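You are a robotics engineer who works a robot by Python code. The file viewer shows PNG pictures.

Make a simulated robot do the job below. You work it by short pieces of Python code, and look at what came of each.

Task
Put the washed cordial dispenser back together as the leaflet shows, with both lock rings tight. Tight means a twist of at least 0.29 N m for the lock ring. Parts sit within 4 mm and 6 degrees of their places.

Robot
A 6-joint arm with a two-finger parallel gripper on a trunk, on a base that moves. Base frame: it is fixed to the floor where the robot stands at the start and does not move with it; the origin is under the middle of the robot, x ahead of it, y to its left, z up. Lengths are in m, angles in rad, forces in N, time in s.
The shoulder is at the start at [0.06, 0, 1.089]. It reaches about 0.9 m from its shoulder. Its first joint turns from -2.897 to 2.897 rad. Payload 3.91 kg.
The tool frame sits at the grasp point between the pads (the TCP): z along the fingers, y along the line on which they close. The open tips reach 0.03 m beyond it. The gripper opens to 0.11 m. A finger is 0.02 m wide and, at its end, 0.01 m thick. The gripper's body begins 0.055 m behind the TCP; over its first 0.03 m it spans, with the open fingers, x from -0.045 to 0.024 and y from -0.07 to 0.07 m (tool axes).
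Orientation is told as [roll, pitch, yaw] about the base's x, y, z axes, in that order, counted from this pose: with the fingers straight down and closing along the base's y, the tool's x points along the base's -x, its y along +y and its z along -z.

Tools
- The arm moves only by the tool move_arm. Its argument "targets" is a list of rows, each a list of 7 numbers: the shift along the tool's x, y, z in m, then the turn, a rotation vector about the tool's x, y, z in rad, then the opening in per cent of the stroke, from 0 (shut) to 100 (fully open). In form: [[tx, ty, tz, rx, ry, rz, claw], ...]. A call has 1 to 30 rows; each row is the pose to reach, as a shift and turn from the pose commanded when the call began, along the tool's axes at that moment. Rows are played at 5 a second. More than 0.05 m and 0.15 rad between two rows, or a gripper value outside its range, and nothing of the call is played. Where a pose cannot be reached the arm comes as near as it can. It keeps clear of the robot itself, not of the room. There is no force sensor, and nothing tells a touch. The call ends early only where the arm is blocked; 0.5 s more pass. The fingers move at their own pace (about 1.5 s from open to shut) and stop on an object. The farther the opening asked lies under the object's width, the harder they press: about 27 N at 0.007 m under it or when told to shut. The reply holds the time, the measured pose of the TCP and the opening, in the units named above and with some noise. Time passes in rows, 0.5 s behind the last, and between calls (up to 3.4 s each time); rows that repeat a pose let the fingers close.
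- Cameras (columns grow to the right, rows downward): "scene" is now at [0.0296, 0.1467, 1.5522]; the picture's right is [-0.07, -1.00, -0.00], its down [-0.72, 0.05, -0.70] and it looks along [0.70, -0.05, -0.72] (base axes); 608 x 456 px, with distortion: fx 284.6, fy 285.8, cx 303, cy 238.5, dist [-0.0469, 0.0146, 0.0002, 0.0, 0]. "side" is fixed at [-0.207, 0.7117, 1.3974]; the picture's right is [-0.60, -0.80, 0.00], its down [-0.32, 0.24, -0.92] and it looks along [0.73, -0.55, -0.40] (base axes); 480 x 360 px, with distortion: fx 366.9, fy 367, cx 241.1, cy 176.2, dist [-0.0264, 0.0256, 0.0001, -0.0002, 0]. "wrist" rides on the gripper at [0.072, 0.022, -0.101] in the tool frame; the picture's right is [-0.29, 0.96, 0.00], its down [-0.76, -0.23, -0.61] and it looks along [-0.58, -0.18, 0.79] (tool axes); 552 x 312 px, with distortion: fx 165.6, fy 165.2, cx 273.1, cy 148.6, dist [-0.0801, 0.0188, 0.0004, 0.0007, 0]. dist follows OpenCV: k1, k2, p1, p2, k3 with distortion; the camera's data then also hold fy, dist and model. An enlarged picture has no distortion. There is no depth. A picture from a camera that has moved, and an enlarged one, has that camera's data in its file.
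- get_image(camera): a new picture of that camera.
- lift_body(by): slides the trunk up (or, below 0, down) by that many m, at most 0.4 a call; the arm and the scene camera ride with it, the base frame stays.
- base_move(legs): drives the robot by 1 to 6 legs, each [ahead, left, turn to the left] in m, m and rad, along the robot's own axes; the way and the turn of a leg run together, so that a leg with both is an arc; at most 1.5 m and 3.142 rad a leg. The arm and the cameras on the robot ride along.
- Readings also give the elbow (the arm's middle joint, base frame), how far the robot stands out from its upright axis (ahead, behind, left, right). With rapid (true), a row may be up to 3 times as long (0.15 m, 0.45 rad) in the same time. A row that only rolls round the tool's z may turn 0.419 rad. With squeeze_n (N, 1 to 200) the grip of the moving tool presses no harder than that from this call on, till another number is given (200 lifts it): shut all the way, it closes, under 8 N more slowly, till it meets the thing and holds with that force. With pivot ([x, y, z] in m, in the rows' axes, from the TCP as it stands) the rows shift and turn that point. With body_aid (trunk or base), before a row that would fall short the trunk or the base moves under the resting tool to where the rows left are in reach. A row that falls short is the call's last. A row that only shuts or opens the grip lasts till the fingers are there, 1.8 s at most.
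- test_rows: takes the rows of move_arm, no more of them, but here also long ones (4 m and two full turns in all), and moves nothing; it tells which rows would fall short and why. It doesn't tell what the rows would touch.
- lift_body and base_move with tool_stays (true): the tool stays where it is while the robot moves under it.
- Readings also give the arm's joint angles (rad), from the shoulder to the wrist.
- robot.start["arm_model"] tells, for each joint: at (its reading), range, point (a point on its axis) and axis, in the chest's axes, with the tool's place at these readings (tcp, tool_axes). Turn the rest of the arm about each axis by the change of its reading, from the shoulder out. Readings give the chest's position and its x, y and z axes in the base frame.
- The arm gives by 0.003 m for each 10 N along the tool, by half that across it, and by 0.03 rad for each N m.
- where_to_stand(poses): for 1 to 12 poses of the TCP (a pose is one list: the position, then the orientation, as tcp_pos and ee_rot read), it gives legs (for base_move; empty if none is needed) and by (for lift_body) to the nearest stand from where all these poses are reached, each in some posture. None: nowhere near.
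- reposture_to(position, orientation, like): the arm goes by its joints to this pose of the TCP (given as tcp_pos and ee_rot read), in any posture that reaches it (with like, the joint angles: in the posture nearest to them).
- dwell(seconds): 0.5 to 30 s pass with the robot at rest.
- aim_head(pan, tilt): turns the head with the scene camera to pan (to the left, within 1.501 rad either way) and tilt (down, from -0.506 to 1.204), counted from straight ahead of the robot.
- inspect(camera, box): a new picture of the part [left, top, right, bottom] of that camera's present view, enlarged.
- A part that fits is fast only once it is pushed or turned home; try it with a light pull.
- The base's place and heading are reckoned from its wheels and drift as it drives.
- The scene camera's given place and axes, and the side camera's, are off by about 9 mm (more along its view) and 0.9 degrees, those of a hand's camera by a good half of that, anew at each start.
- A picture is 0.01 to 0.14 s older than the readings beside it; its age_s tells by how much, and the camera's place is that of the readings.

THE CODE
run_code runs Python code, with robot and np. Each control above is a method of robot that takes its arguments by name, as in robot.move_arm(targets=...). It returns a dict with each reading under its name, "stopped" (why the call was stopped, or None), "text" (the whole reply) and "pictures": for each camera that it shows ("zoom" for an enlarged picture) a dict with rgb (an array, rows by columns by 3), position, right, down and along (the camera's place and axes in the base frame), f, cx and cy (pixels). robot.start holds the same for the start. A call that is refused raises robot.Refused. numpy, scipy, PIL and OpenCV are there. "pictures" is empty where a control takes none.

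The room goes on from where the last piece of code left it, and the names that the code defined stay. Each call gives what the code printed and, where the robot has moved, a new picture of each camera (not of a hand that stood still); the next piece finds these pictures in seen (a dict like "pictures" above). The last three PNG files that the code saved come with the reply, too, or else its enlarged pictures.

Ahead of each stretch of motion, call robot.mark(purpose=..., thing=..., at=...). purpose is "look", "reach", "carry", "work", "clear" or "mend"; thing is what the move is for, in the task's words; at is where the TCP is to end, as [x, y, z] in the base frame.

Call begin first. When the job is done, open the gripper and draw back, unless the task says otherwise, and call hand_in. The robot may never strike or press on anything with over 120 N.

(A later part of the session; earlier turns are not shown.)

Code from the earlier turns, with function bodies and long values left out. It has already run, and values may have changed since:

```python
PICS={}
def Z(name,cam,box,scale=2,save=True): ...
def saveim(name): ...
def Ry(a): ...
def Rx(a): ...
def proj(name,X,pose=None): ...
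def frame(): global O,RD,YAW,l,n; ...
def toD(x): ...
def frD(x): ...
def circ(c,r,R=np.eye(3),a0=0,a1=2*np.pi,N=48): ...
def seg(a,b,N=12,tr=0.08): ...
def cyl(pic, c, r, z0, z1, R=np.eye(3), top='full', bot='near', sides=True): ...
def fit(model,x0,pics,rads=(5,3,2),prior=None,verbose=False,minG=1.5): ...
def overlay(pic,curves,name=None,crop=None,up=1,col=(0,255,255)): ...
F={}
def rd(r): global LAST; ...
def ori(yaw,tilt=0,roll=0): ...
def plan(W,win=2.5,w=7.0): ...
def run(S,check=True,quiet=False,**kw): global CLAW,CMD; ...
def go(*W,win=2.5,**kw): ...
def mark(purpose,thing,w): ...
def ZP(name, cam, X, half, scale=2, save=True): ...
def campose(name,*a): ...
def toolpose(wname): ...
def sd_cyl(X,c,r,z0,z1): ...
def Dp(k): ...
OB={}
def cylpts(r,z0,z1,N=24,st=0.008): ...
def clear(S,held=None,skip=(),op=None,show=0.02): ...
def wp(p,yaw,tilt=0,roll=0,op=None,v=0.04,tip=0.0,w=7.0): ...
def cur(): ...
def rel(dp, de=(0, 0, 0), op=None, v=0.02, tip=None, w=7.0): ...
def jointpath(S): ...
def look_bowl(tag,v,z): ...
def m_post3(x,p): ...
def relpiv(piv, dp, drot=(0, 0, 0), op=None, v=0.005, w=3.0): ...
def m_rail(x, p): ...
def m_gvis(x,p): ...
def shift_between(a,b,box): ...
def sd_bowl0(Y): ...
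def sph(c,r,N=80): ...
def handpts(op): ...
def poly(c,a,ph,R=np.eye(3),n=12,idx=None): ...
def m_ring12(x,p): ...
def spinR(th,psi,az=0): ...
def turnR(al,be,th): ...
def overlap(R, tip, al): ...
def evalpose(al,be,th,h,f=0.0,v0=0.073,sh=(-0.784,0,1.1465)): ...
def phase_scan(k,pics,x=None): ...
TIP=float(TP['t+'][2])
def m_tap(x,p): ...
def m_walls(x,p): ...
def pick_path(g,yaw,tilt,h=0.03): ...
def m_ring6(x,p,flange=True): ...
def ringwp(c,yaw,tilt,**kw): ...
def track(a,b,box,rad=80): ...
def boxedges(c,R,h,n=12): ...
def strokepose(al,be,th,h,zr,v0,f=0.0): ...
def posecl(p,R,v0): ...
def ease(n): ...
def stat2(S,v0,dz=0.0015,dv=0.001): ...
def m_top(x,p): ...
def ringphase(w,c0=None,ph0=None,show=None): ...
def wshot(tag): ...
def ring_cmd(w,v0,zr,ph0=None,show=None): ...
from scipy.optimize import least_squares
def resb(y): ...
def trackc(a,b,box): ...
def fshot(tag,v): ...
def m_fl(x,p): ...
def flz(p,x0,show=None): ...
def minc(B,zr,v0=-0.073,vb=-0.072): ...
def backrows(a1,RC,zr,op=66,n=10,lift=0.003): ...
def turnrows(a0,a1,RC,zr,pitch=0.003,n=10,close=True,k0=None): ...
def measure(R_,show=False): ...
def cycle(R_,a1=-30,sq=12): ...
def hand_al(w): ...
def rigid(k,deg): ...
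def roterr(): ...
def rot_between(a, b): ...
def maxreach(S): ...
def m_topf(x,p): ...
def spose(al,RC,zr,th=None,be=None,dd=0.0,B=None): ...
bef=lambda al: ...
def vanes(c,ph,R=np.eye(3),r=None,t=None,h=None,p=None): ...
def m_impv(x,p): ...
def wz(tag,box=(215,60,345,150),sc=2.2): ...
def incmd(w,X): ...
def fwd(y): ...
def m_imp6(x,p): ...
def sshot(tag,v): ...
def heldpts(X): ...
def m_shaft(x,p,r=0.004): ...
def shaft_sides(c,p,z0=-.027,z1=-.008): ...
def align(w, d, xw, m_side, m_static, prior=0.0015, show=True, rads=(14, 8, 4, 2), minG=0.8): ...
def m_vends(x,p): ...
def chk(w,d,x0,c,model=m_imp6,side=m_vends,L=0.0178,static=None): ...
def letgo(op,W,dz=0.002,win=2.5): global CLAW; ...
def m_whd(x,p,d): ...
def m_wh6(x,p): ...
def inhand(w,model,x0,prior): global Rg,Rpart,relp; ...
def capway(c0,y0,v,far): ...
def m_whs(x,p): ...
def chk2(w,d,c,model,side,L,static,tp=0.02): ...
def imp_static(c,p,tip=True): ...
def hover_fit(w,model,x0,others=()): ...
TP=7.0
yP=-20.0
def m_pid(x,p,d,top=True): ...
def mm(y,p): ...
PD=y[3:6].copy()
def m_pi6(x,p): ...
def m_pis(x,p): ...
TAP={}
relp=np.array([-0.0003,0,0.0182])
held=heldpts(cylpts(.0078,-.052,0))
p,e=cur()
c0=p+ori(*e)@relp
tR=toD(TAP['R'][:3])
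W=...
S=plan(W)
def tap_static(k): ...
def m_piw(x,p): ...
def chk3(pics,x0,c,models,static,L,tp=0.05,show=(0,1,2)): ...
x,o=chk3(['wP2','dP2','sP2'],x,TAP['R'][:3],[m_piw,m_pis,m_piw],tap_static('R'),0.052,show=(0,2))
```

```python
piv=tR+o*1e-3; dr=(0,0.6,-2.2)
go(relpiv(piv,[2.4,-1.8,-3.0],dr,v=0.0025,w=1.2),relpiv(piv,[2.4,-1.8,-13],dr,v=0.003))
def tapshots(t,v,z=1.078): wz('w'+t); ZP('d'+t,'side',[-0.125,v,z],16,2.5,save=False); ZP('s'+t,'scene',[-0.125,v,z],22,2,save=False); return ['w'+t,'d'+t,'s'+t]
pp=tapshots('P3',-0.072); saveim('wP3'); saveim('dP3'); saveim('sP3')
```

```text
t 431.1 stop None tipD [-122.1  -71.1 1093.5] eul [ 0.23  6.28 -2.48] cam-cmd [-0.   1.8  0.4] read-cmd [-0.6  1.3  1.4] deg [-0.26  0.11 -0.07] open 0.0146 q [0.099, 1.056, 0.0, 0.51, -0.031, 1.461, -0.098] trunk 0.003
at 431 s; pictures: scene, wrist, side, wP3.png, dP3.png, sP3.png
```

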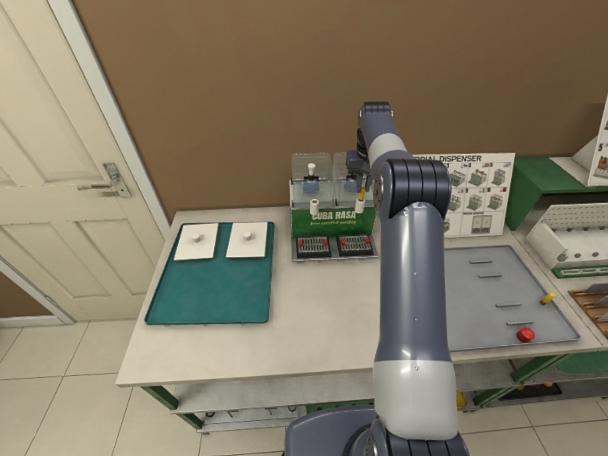

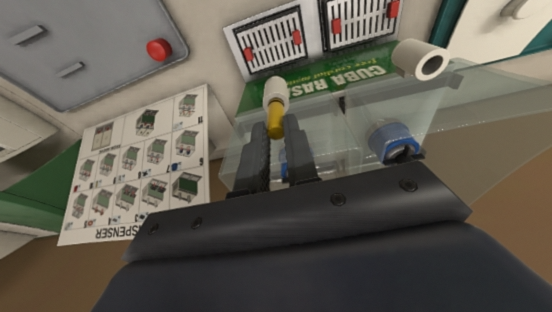

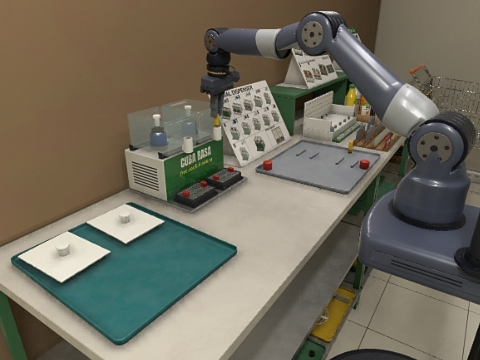

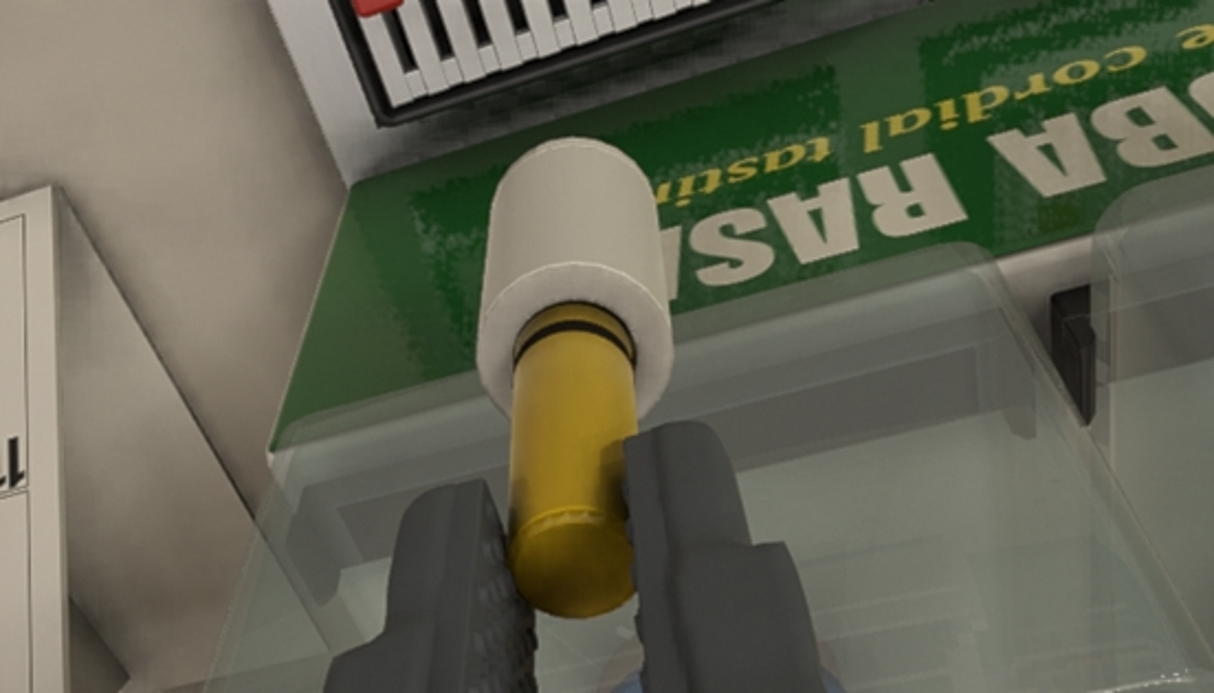

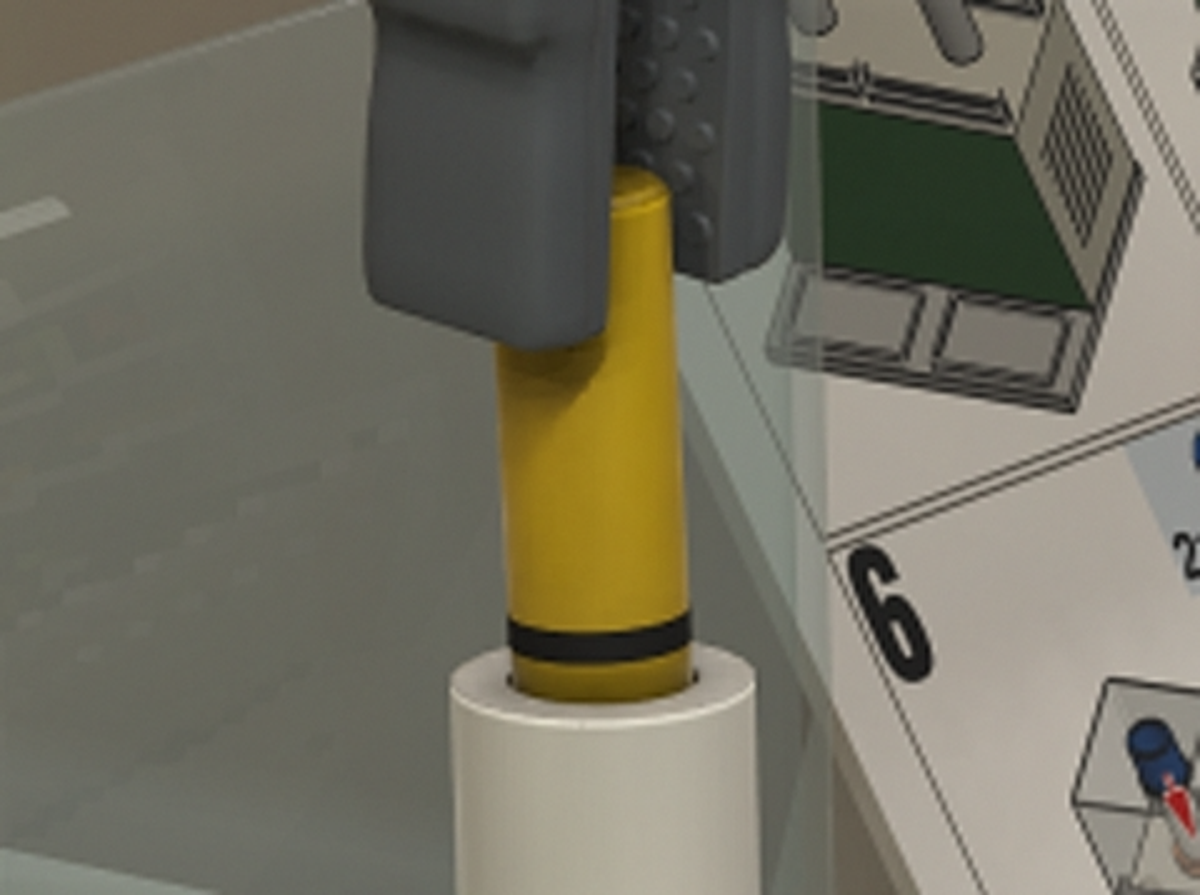

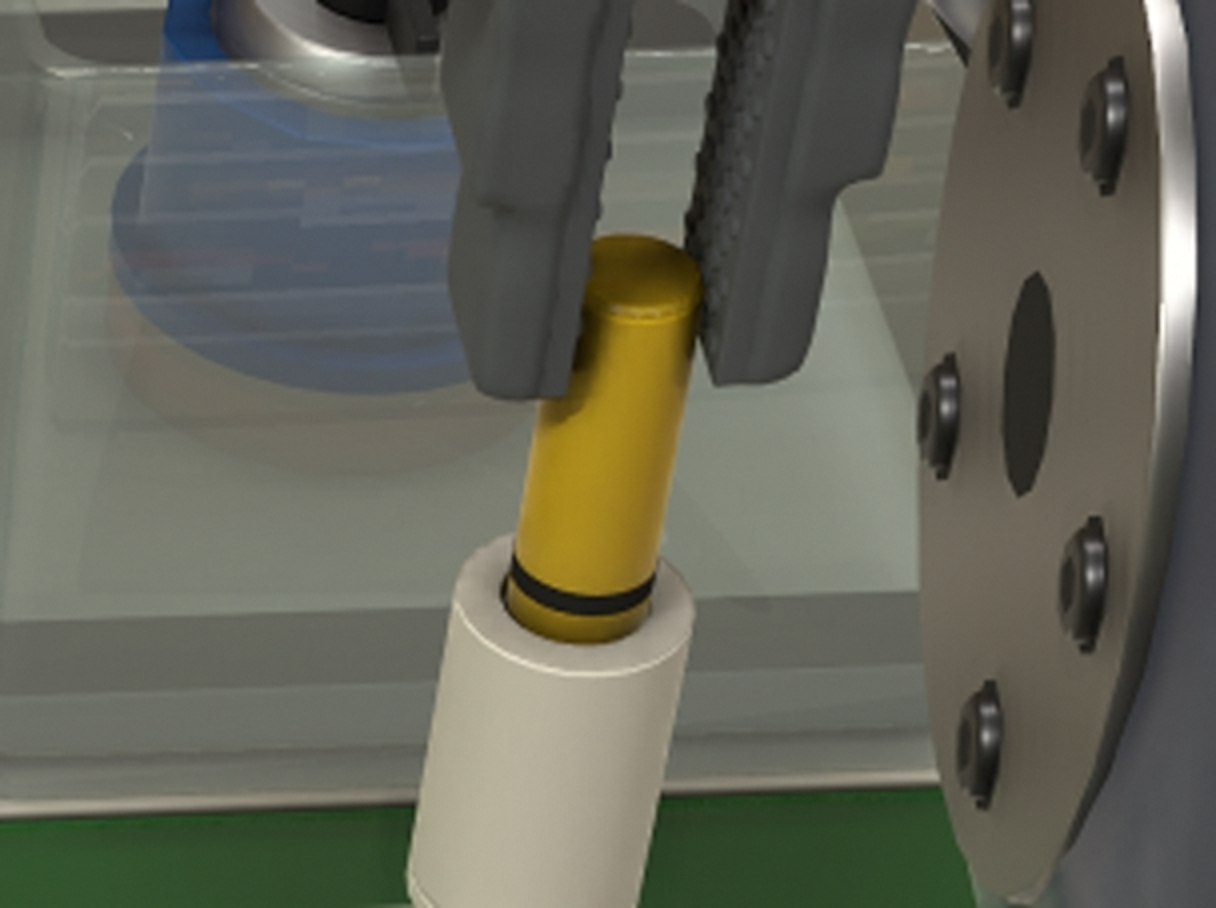

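```python
mark('work','piston',rel([0,0,-34]))
go(rel([-0.8,-0.2,-10],v=0.007),rel([-0.8,-0.2,-28],v=0.007),rel([-0.8,-0.2,-34],v=0.003))
pp=tapshots('P4',-0.072); saveim('wP4'); saveim('dP4'); saveim('sP4')
```

```text
t 433.1 stop None tipD [-122.   -72.5 1062.8] eul [ 0.13  6.69 -2.4 ] cam-cmd [0.7 0.6 3.7] read-cmd [-0.7  0.8  5.3] deg [-0.18 -0.3  -0.16] open 0.0146 q [0.099, 1.065, 0.0, 0.583, -0.03, 1.372, -0.096] trunk 0.003
at 433 s; pictures: scene, wrist, side, wP4.png, dP4.png, sP4.png
```

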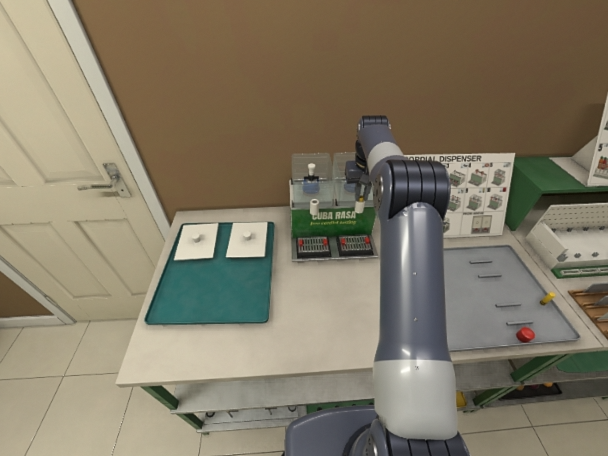

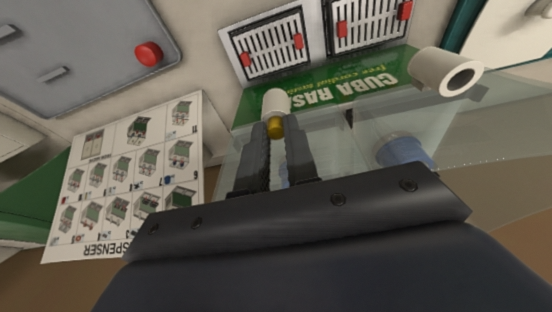

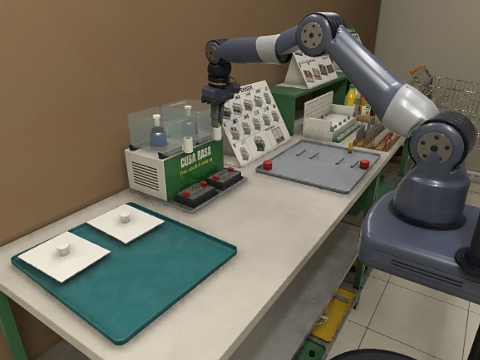

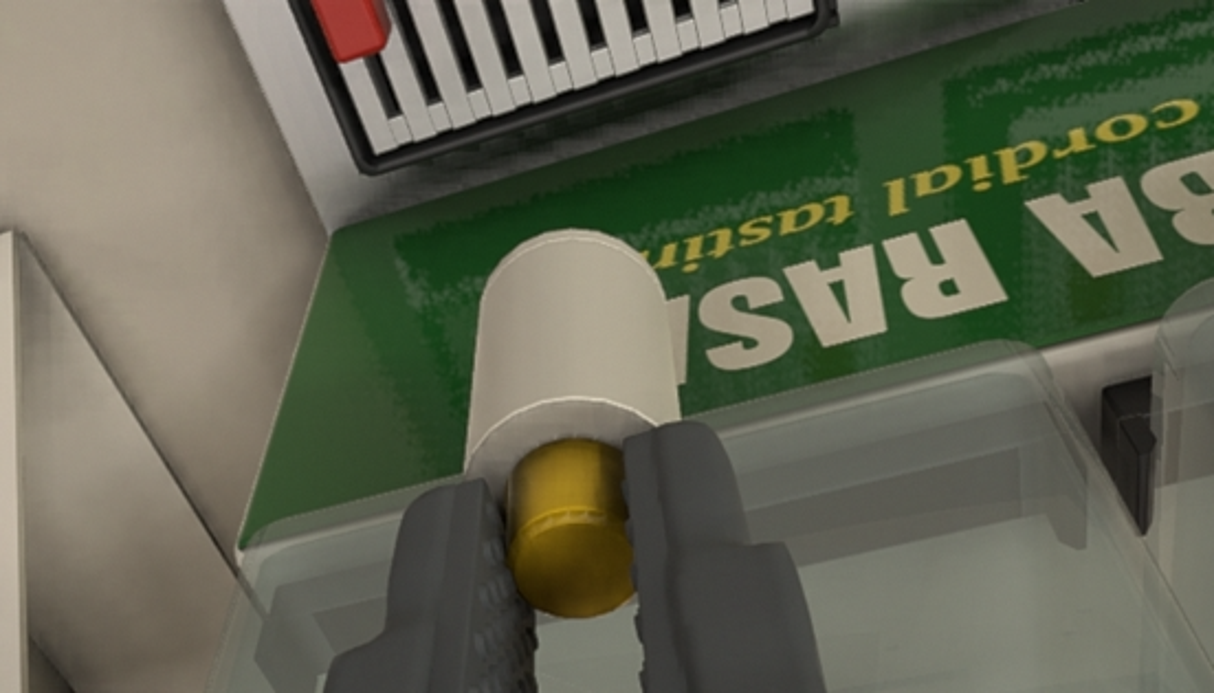

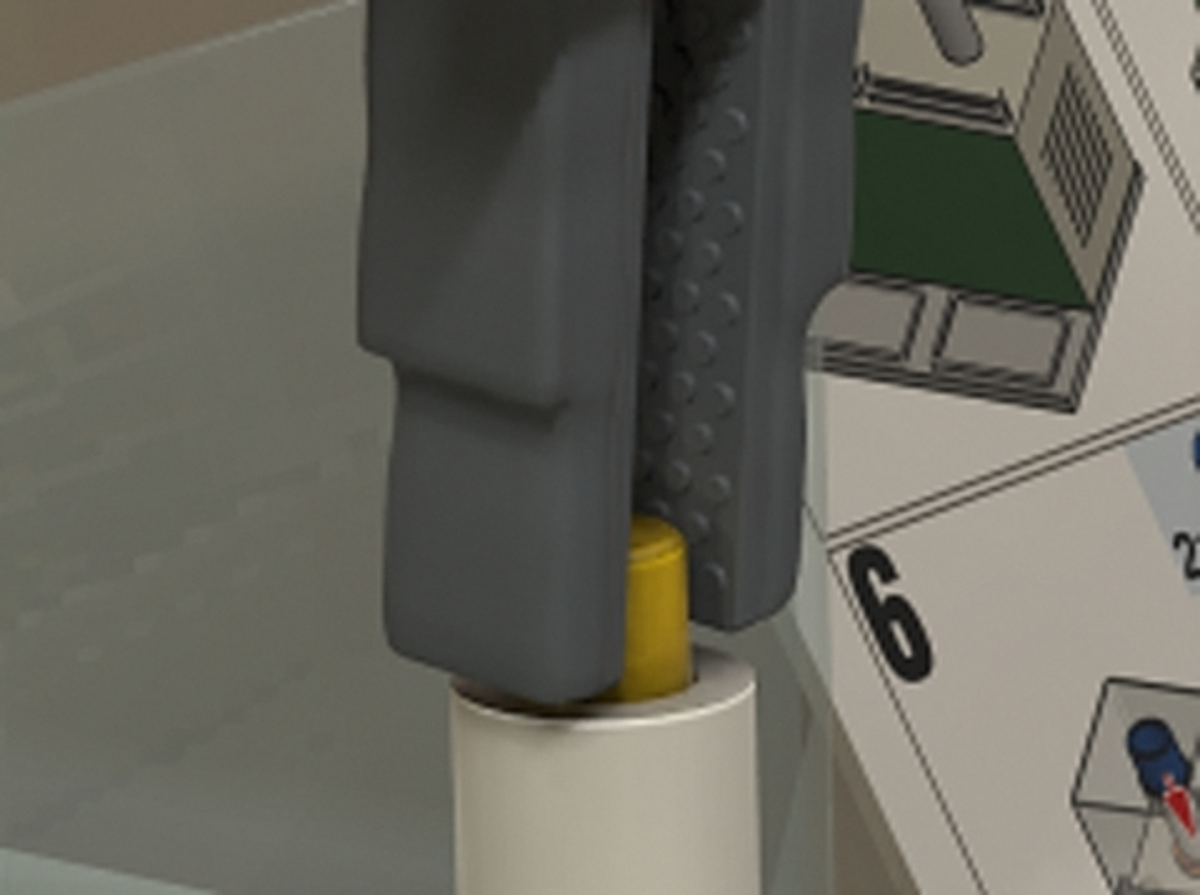

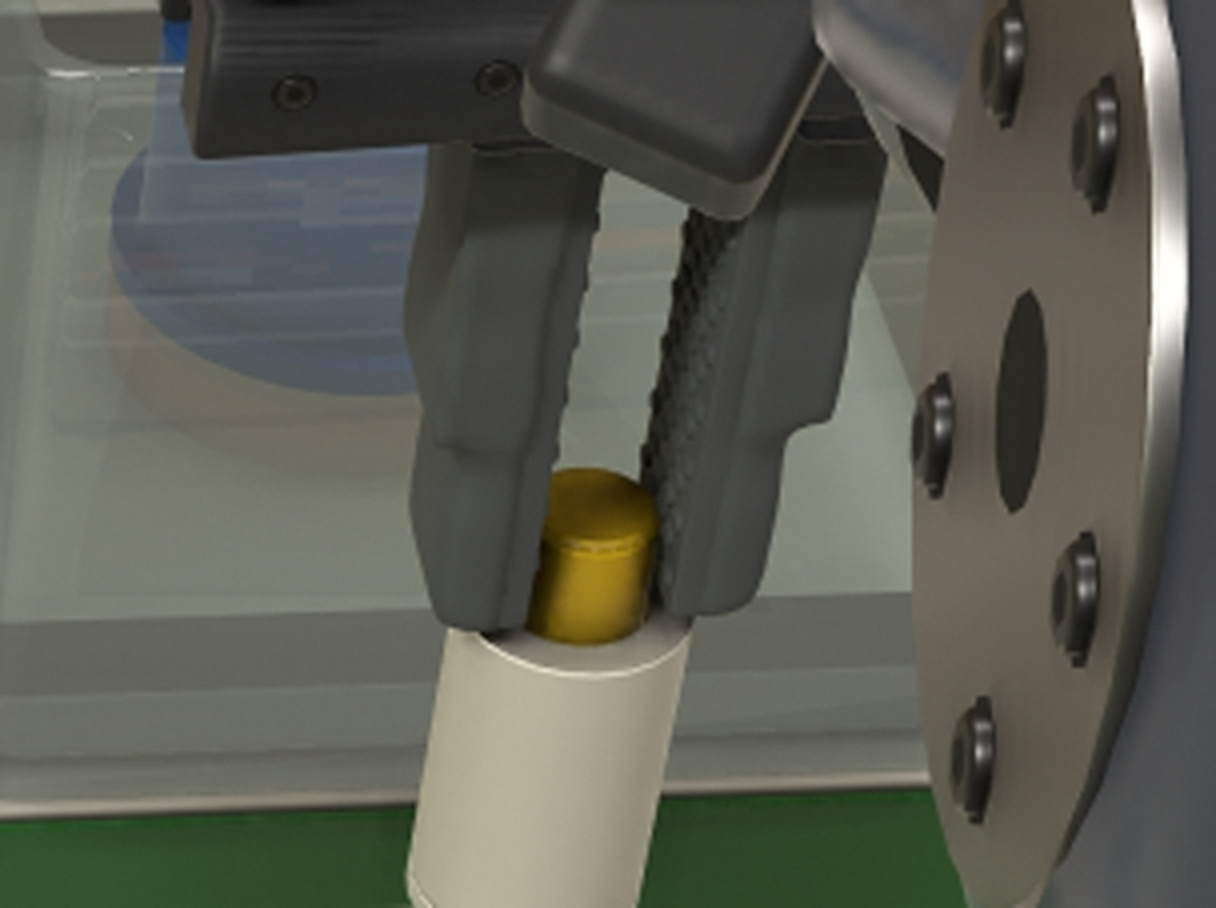

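```python
go(rel([0,0,-5.5],v=0.002))
pp=tapshots('P5',-0.072); print('piston px',track('dP4','dP5',[635,505,700,600],70),'hand px',track('dP4','dP5',[340,300,600,450],70),'tap px',track('dP4','dP5',[690,660,770,800],20)); saveim('dP5')
```

```text
t 434.2 stop None tipD [-124.5  -71.4 1062.7] eul [ 0.24  6.89 -2.24] cam-cmd [-1.9  1.6  9.1] read-cmd [-0.8  0.6 10.7] deg [-0.03 -0.49 -0.04] open 0.0146 q [0.101, 1.066, 0.0, 0.583, -0.028, 1.368, -0.098] trunk 0.003
piston px [-0.3479  0.789 ] hand px [0.088  0.7295] tap px [ 0.0323 -0.0185]
at 434 s; pictures: scene, wrist, side, dP5.png
```

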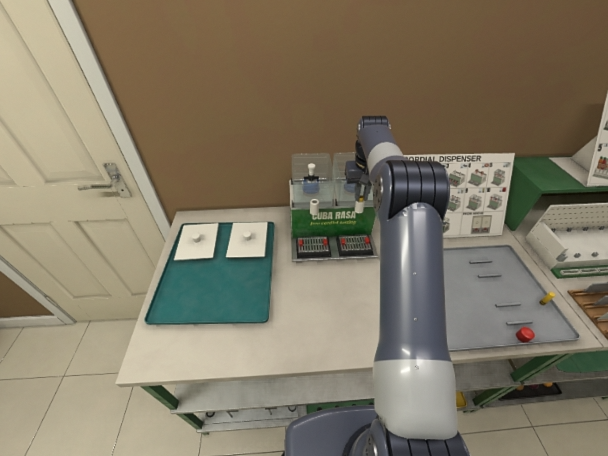

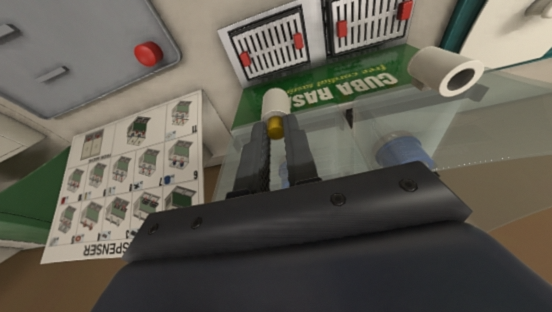

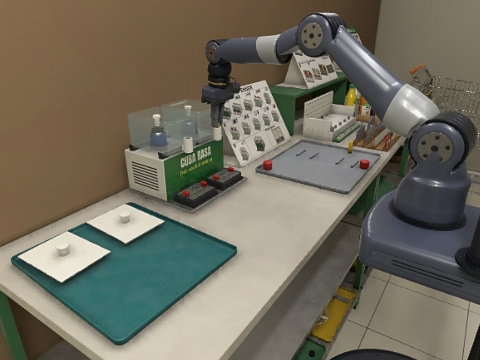

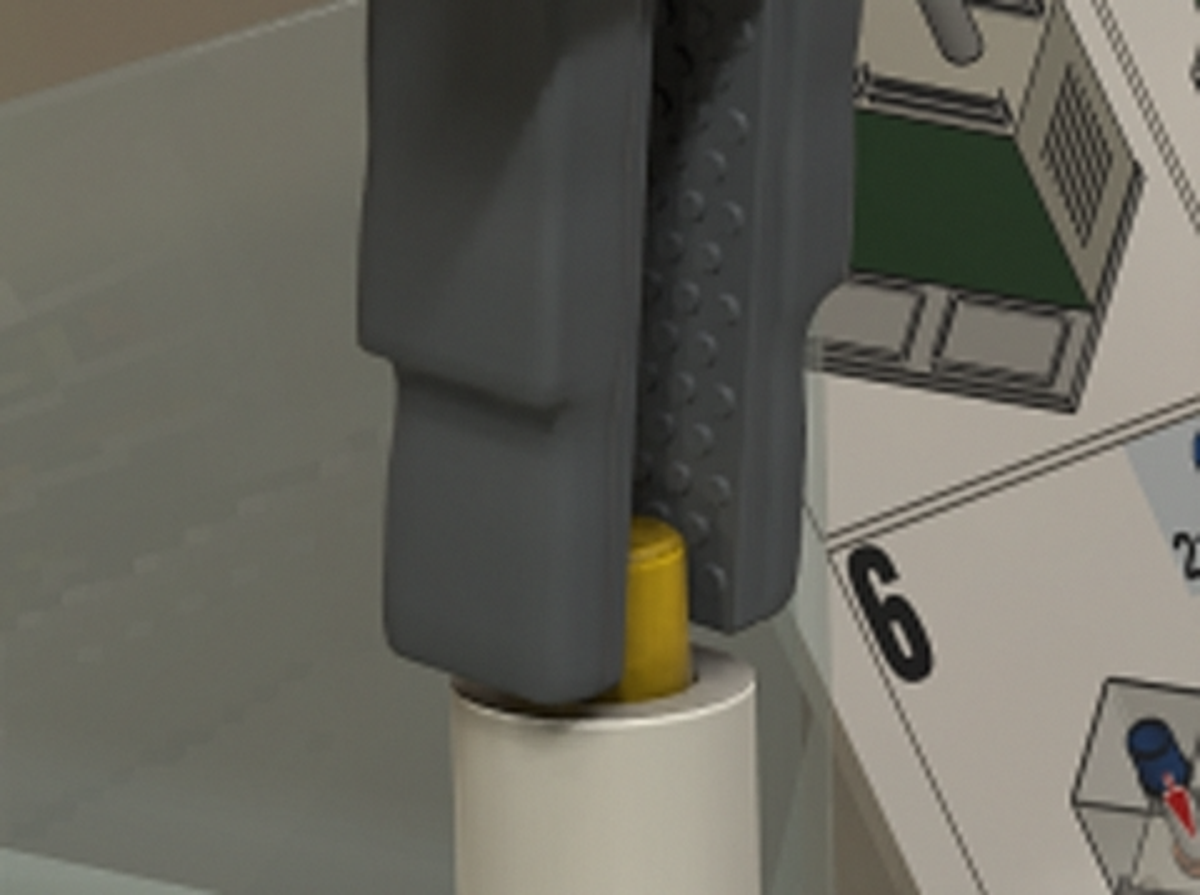

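```python
def zof(p,uv,c,r,near=True):
    # height of a circle (axis c, radius r) whose nearest/farthest point lies on pixel row uv[1]
    o=campose(p)[0]; d=(o-c)[:2]; d=d/np.linalg.norm(d)*(r if near else -r)
    return least_squares(lambda z:proj(p,np.array([[c[0]+d[0],c[1]+d[1],z[0]]]))[0,1]-uv,[c[2]],x_scale=0.001).x[0] if np.isscalar(uv) else None
def zrow(p,row,c,r,near=True):
    o=campose(p)[0]; d=(o-c)[:2]; d=d/np.linalg.norm(d)*(r if near else -r)
    return 1e3*least_squares(lambda z:[proj(p,np.array([[c[0]+d[0],c[1]+d[1],z[0]]]))[0,1]-row],[c[2]],x_scale=0.001).x[0]
cT=TAP['R'][:3]
print('tap top',zrow('tpdR',410,cT,.0135),zrow('tpdR',318,cT,.0135,False),'line',zrow('tpdR',852,cT,.0135),'bottom',zrow('tpdR',886,cT,.0135))
cp=F['piA'][1][:3]; print('piston top',zrow('dPA',201,cp,.007,False),zrow('dPA',255,cp,.007),'foot',zrow('dPA',713,cp,.0066),'ring1',zrow('dPA',588,cp,.0079))
c2=frD(np.array([-0.127,-0.0705,1.07])); print('hanging: ring1',zrow('dP2',496,c2,.0079),'foot',zrow('dP2',661,c2,.0064))
xt=fit(lambda x,p:[circ([cT[0],cT[1],x[0]],.0070,a0=x0_,a1=x0_+2.0,N=30) for x0_ in [np.arctan2(*(campose(p)[0]-cT)[1::-1])+np.pi-1.0]],[1.0715],['sP5'],rads=(10,5,3)); print('top now (scene)',xt*1e3,fit.q)
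ZP('dP5z','side',[-0.125,-0.072,1.062],7,2.5); ZP('tb','side',[-0.125,-0.072,1.02],10,2.5); print(PICS['dP5z']['box'])
```

```text
tap top 1057.1534907127598 1057.5271238415453 line 1017.9610857353924 bottom 1014.9033087924022
piston top 908.6892618175247 907.6188043209038 foot 856.0390320881423 ring1 870.7207120520444
hanging: ring1 1076.7287847162734 foot 1061.485997374333
top now (scene) [1070.9162] 0.9
[np.float64(210.1577256382352), np.float64(120.04917344606423), np.float64(224.1577256382352), np.float64(130.54917344606423)]
at 434 s; pictures: dP5z.png, tb.png
```

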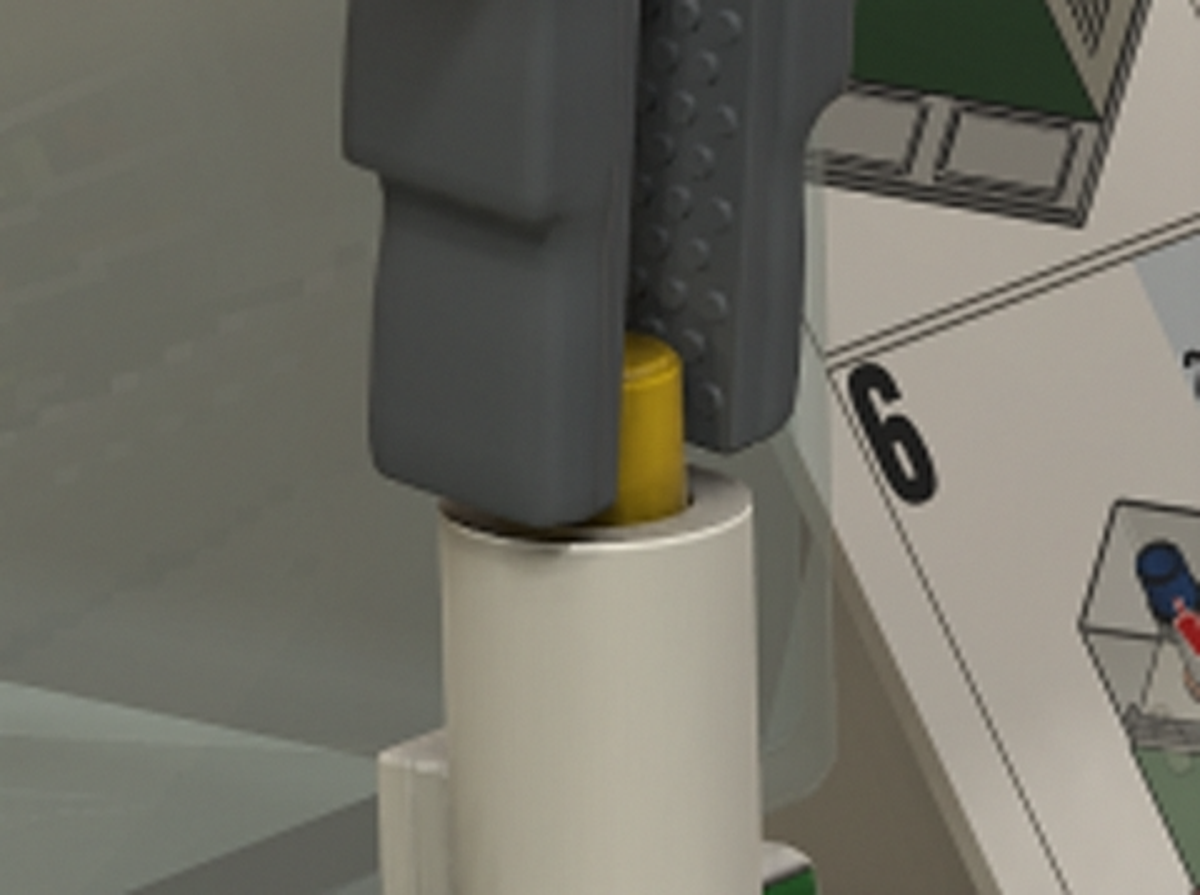

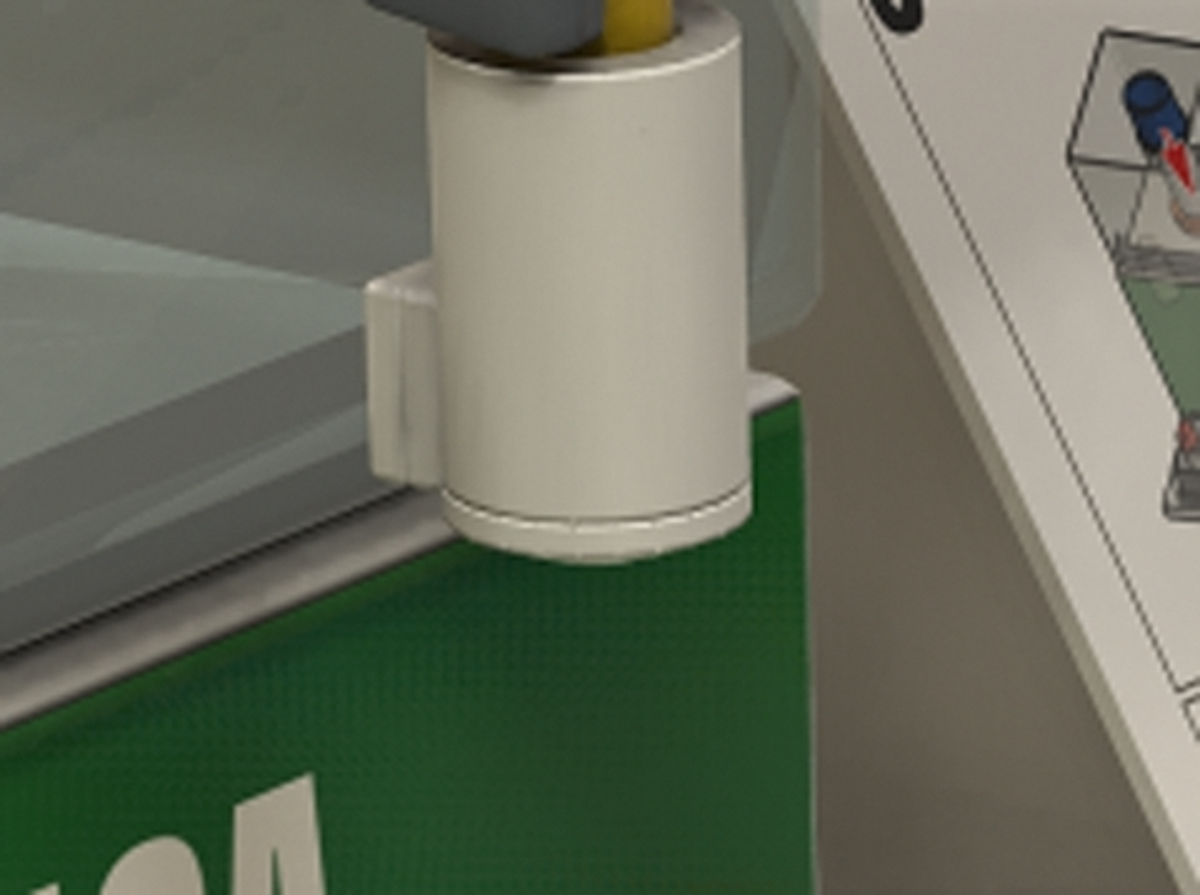

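```python
Z('rk','scene',[500,190,608,340],1.5); Z('rkd','side',[295,85,395,175],2.2)
ZP('sPB','scene',Dp('piB')-[0,0,0.025],20,2,save=False); ZP('dPB','side',Dp('piB')-[0,0,0.025],16,2.5,save=False)
print(PICS['rk']['rgb'].shape,PICS['rkd']['rgb'].shape)
```

```text
(454, 608, 3) (358, 480, 3)
at 434 s; pictures: rk.png, rkd.png
```

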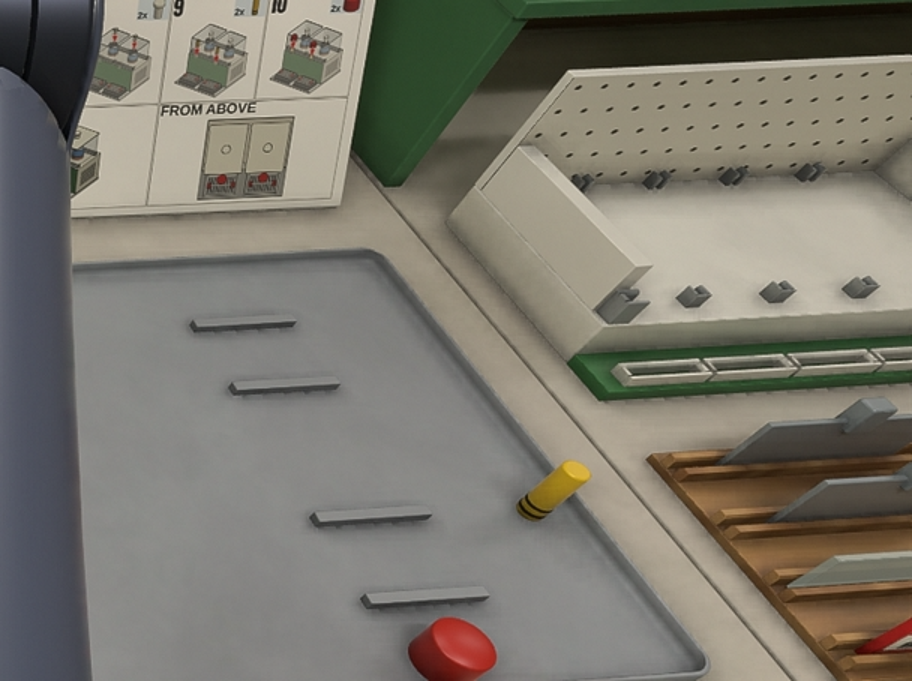

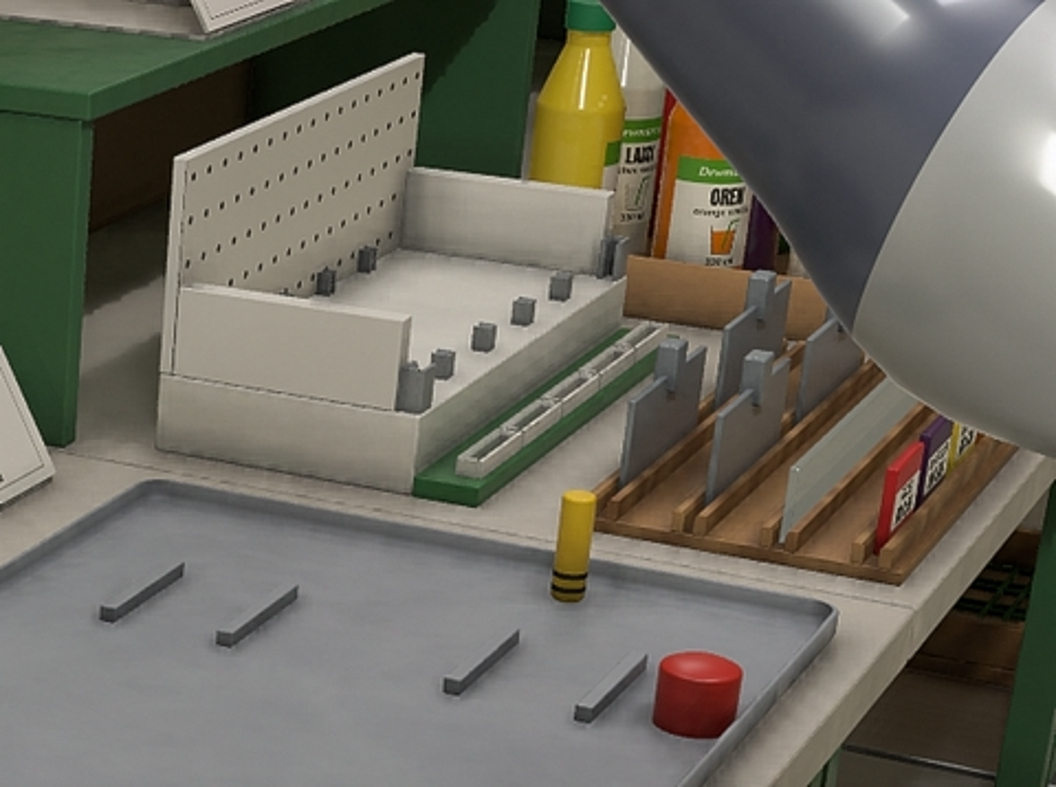

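```python
OB['pisR']=lambda W: sd_cyl(W,[-0.1246,-0.0716],0.008,1.05,1.071)
yb=fit(m_pi6,[*F['piB'][1][:3],0,0],['sPB','dPB'],rads=(10,5,3),prior=[.002,.002,.001,1e-4,1e-4]); print(np.round(toD(yb[:3])*1e3,1),fit.q)
TP=12.0; yP=-48.0; cP=toD(yb[:3])+[0.0005,-0.001,0]
p,e=cur(); t0=p+ori(*e)[:,2]*TIP
W=[wp(t0+[-0.003,0,0.034],0,7,0,v=0.018,tip=TIP),wp(t0+[-0.06,-0.06,0.04],-7,8,v=0.04,tip=TIP),wp(cP+[0.02,0.08,0.10],yP+5,TP,v=0.045,tip=TIP),wp(cP+[0,0,0.042],yP,TP,v=0.035,tip=TIP),wp(cP+[0,0,0.012],yP,TP,v=0.02,tip=TIP)]
S=letgo(36,W,dz=0.0075); clear(S[2:],show=0.03); print(maxreach(S)); jointpath(S)
mark('reach','piston',wp(cP+[0,0,-0.008],yP,TP,tip=TIP)); run(S)
wz('wQ0'); x=fit(m_pi6,yb,['wQ0'],rads=(20,10,5,2),prior=[.003,.003,.0001,1e-4,1e-4]); cc=incmd('wQ0',x[:3]); print(np.round(toD(x[:3])*1e3,1),fit.q,np.round(cc*1e3,1)); xP=x
overlay('wQ0',m_pi6(x,'wQ0'),'o1')
def padlines(w,op):
    pT,RT=toolpose(w); return [pT+seg(np.array([-.0097,s*op/2,TIP]),np.array([.0097,s*op/2,TIP]),12,0)@RT.T for s in (1,-1)]
ZP('dQ0','side',toD(yb[:3]),16,2.5,save=False); overlay('dQ0',padlines('wQ0',LAST['opening'])+m_pi6(yb,'dQ0'),'o2'); ZP('sT7','scene',[-0.125,-0.072,1.06],20,2)
```

```text
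[-406.8 -617.3  909. ] 0.7411167512690355
rows 21 near: {'fing-piB': (np.float64(14.8), 20), 'fing-setR': (np.float64(4.3), 0), 'fing-pisR': (np.float64(5.7), 2), 'body-setR': (np.float64(26.2), 0)}
0.6781
joint min [ 0.1   0.83  0.    0.35 -0.03  1.07 -0.21] max [ 1.03  1.41  0.    1.03  0.05  1.4  -0.1 ] step [0.08 0.09 0.   0.13 0.01 0.06 0.02] err 0.0
t 439.8 stop None tipD [-408.8 -618.4  921.8] eul [-48.38  12.05  -0.07] cam-cmd [-2.5 -0.1  1.4] read-cmd [-4.   1.6  1.4] deg [-0.08  0.01 -0.39] open 0.0358 q [1.037, 1.374, 0.0, 0.401, 0.044, 1.157, -0.208] trunk 0.003
[-406.8 -616.9  909. ] 0.9603960396039604 [-404.2 -616.8  907.6]
at 440 s; pictures: scene, wrist, side, o1.png, o2.png, sT7.png
```

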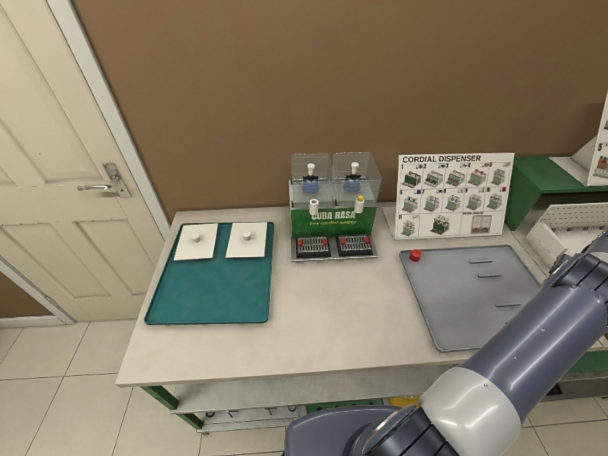

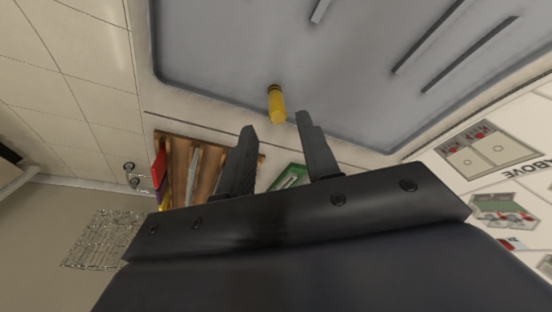

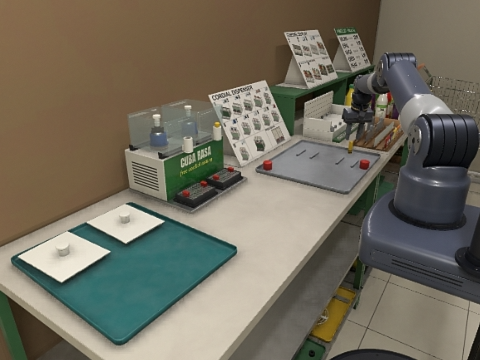

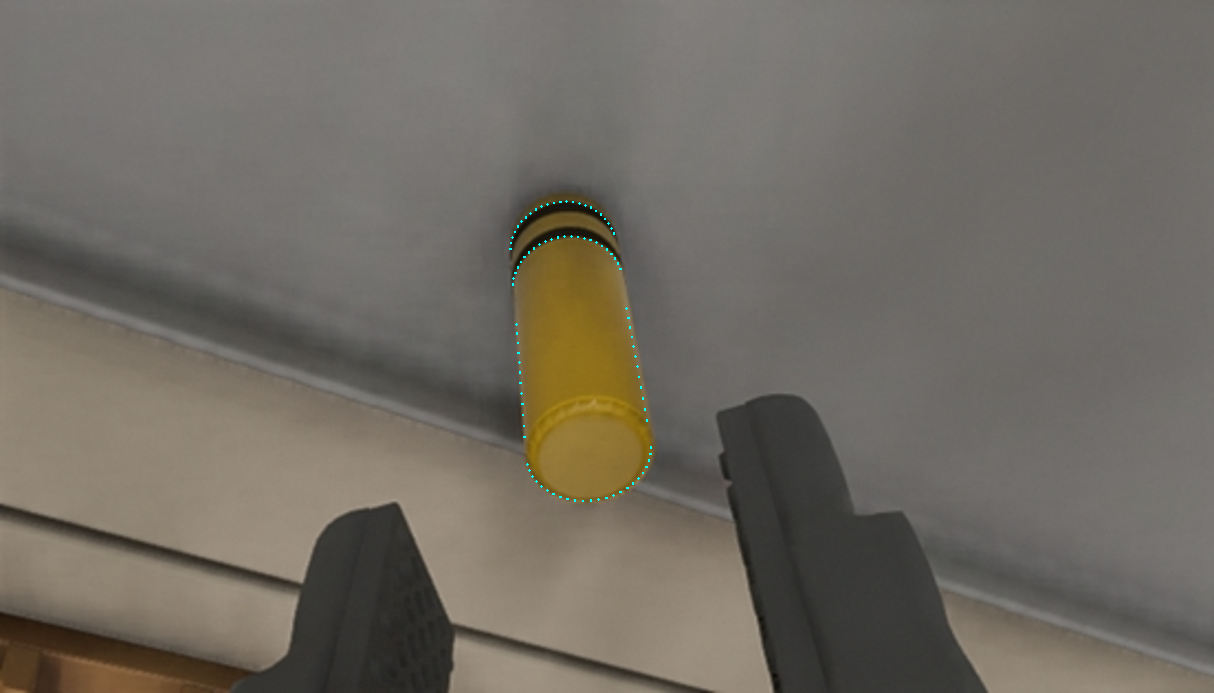

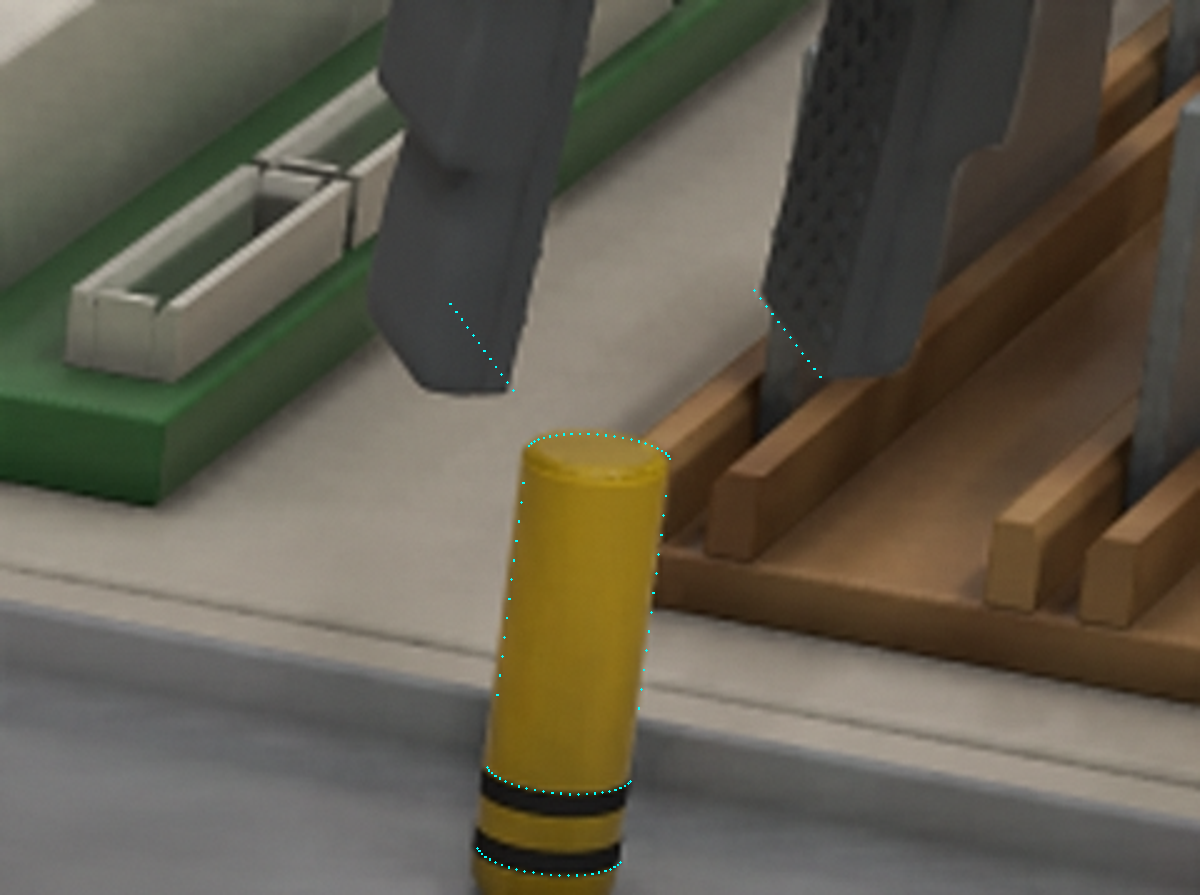

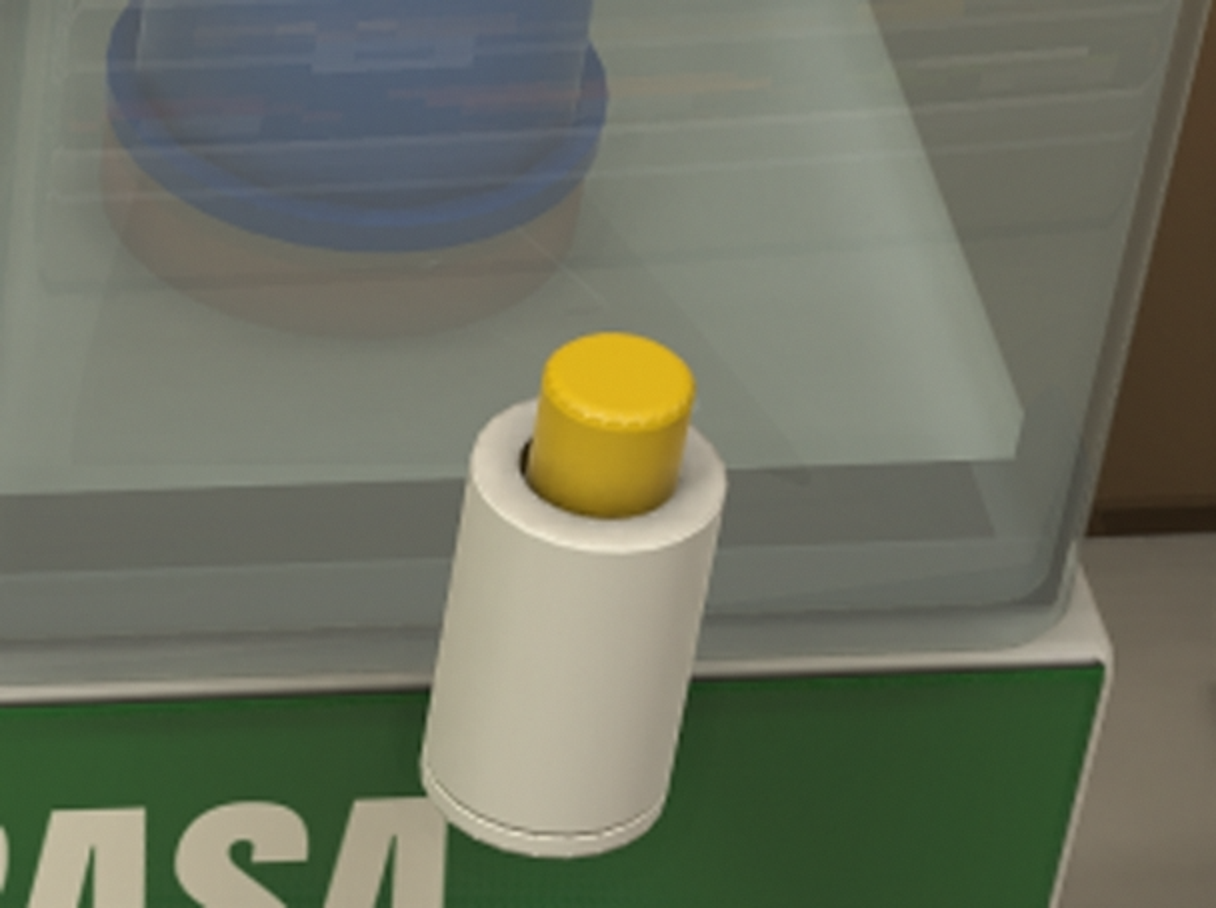

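```python
print(list(OB), cur())
```

```text
['table', 'housing', 'plate', 'rails', 'ears', 'posts', 'wall', 'leaflet', 'trayrim', 'piB', 'reA', 'reB', 'trayL', 'trayR', 'lids', 'setR', 'setL', 'ring+1', 'ring-1', 'impR', 'impL', 'capR', 'capL', 'pisR'] (array([-0.41  , -0.6142,  0.9464]), array([-48.,  12.,  -0.]))
at 440 s; pictures: none, as the robot has not moved
```

```python
W=[rel((2.5,0.4,-9),op=30,v=0.03),rel((2.5,0.4,-21.3),v=0.02)]
S=plan(W); clear(S,skip=('piB',),op=0.033); mark('reach','piston',W[-1]); run(S)
wz('wq1'); xq,cq=hover_fit('wq1',m_pi6,xP); pT,RT=toolpose('wq1'); print('rel',np.round(RT.T@(xq[:3]-pT)*1e3,1))
```

```text
rows 4 near: {}
t 440.9 stop None tipD [-407.3 -617.6  898.7] eul [-48.26  11.89   0.07] cam-cmd [-3.5  0.3 -0.3] read-cmd [-2.5  0.4  1.1] deg [ 0.13  0.02 -0.25] open 0.0296 q [1.033, 1.415, 0.0, 0.382, 0.044, 1.136, -0.206] trunk 0.003
[-408.5 -616.3  908.1] q 0.98 commanded [-405.  -616.6  908.4]
rel [-0.2  0.  17.1]
at 441 s; pictures: scene, wrist, side, o1.png
```

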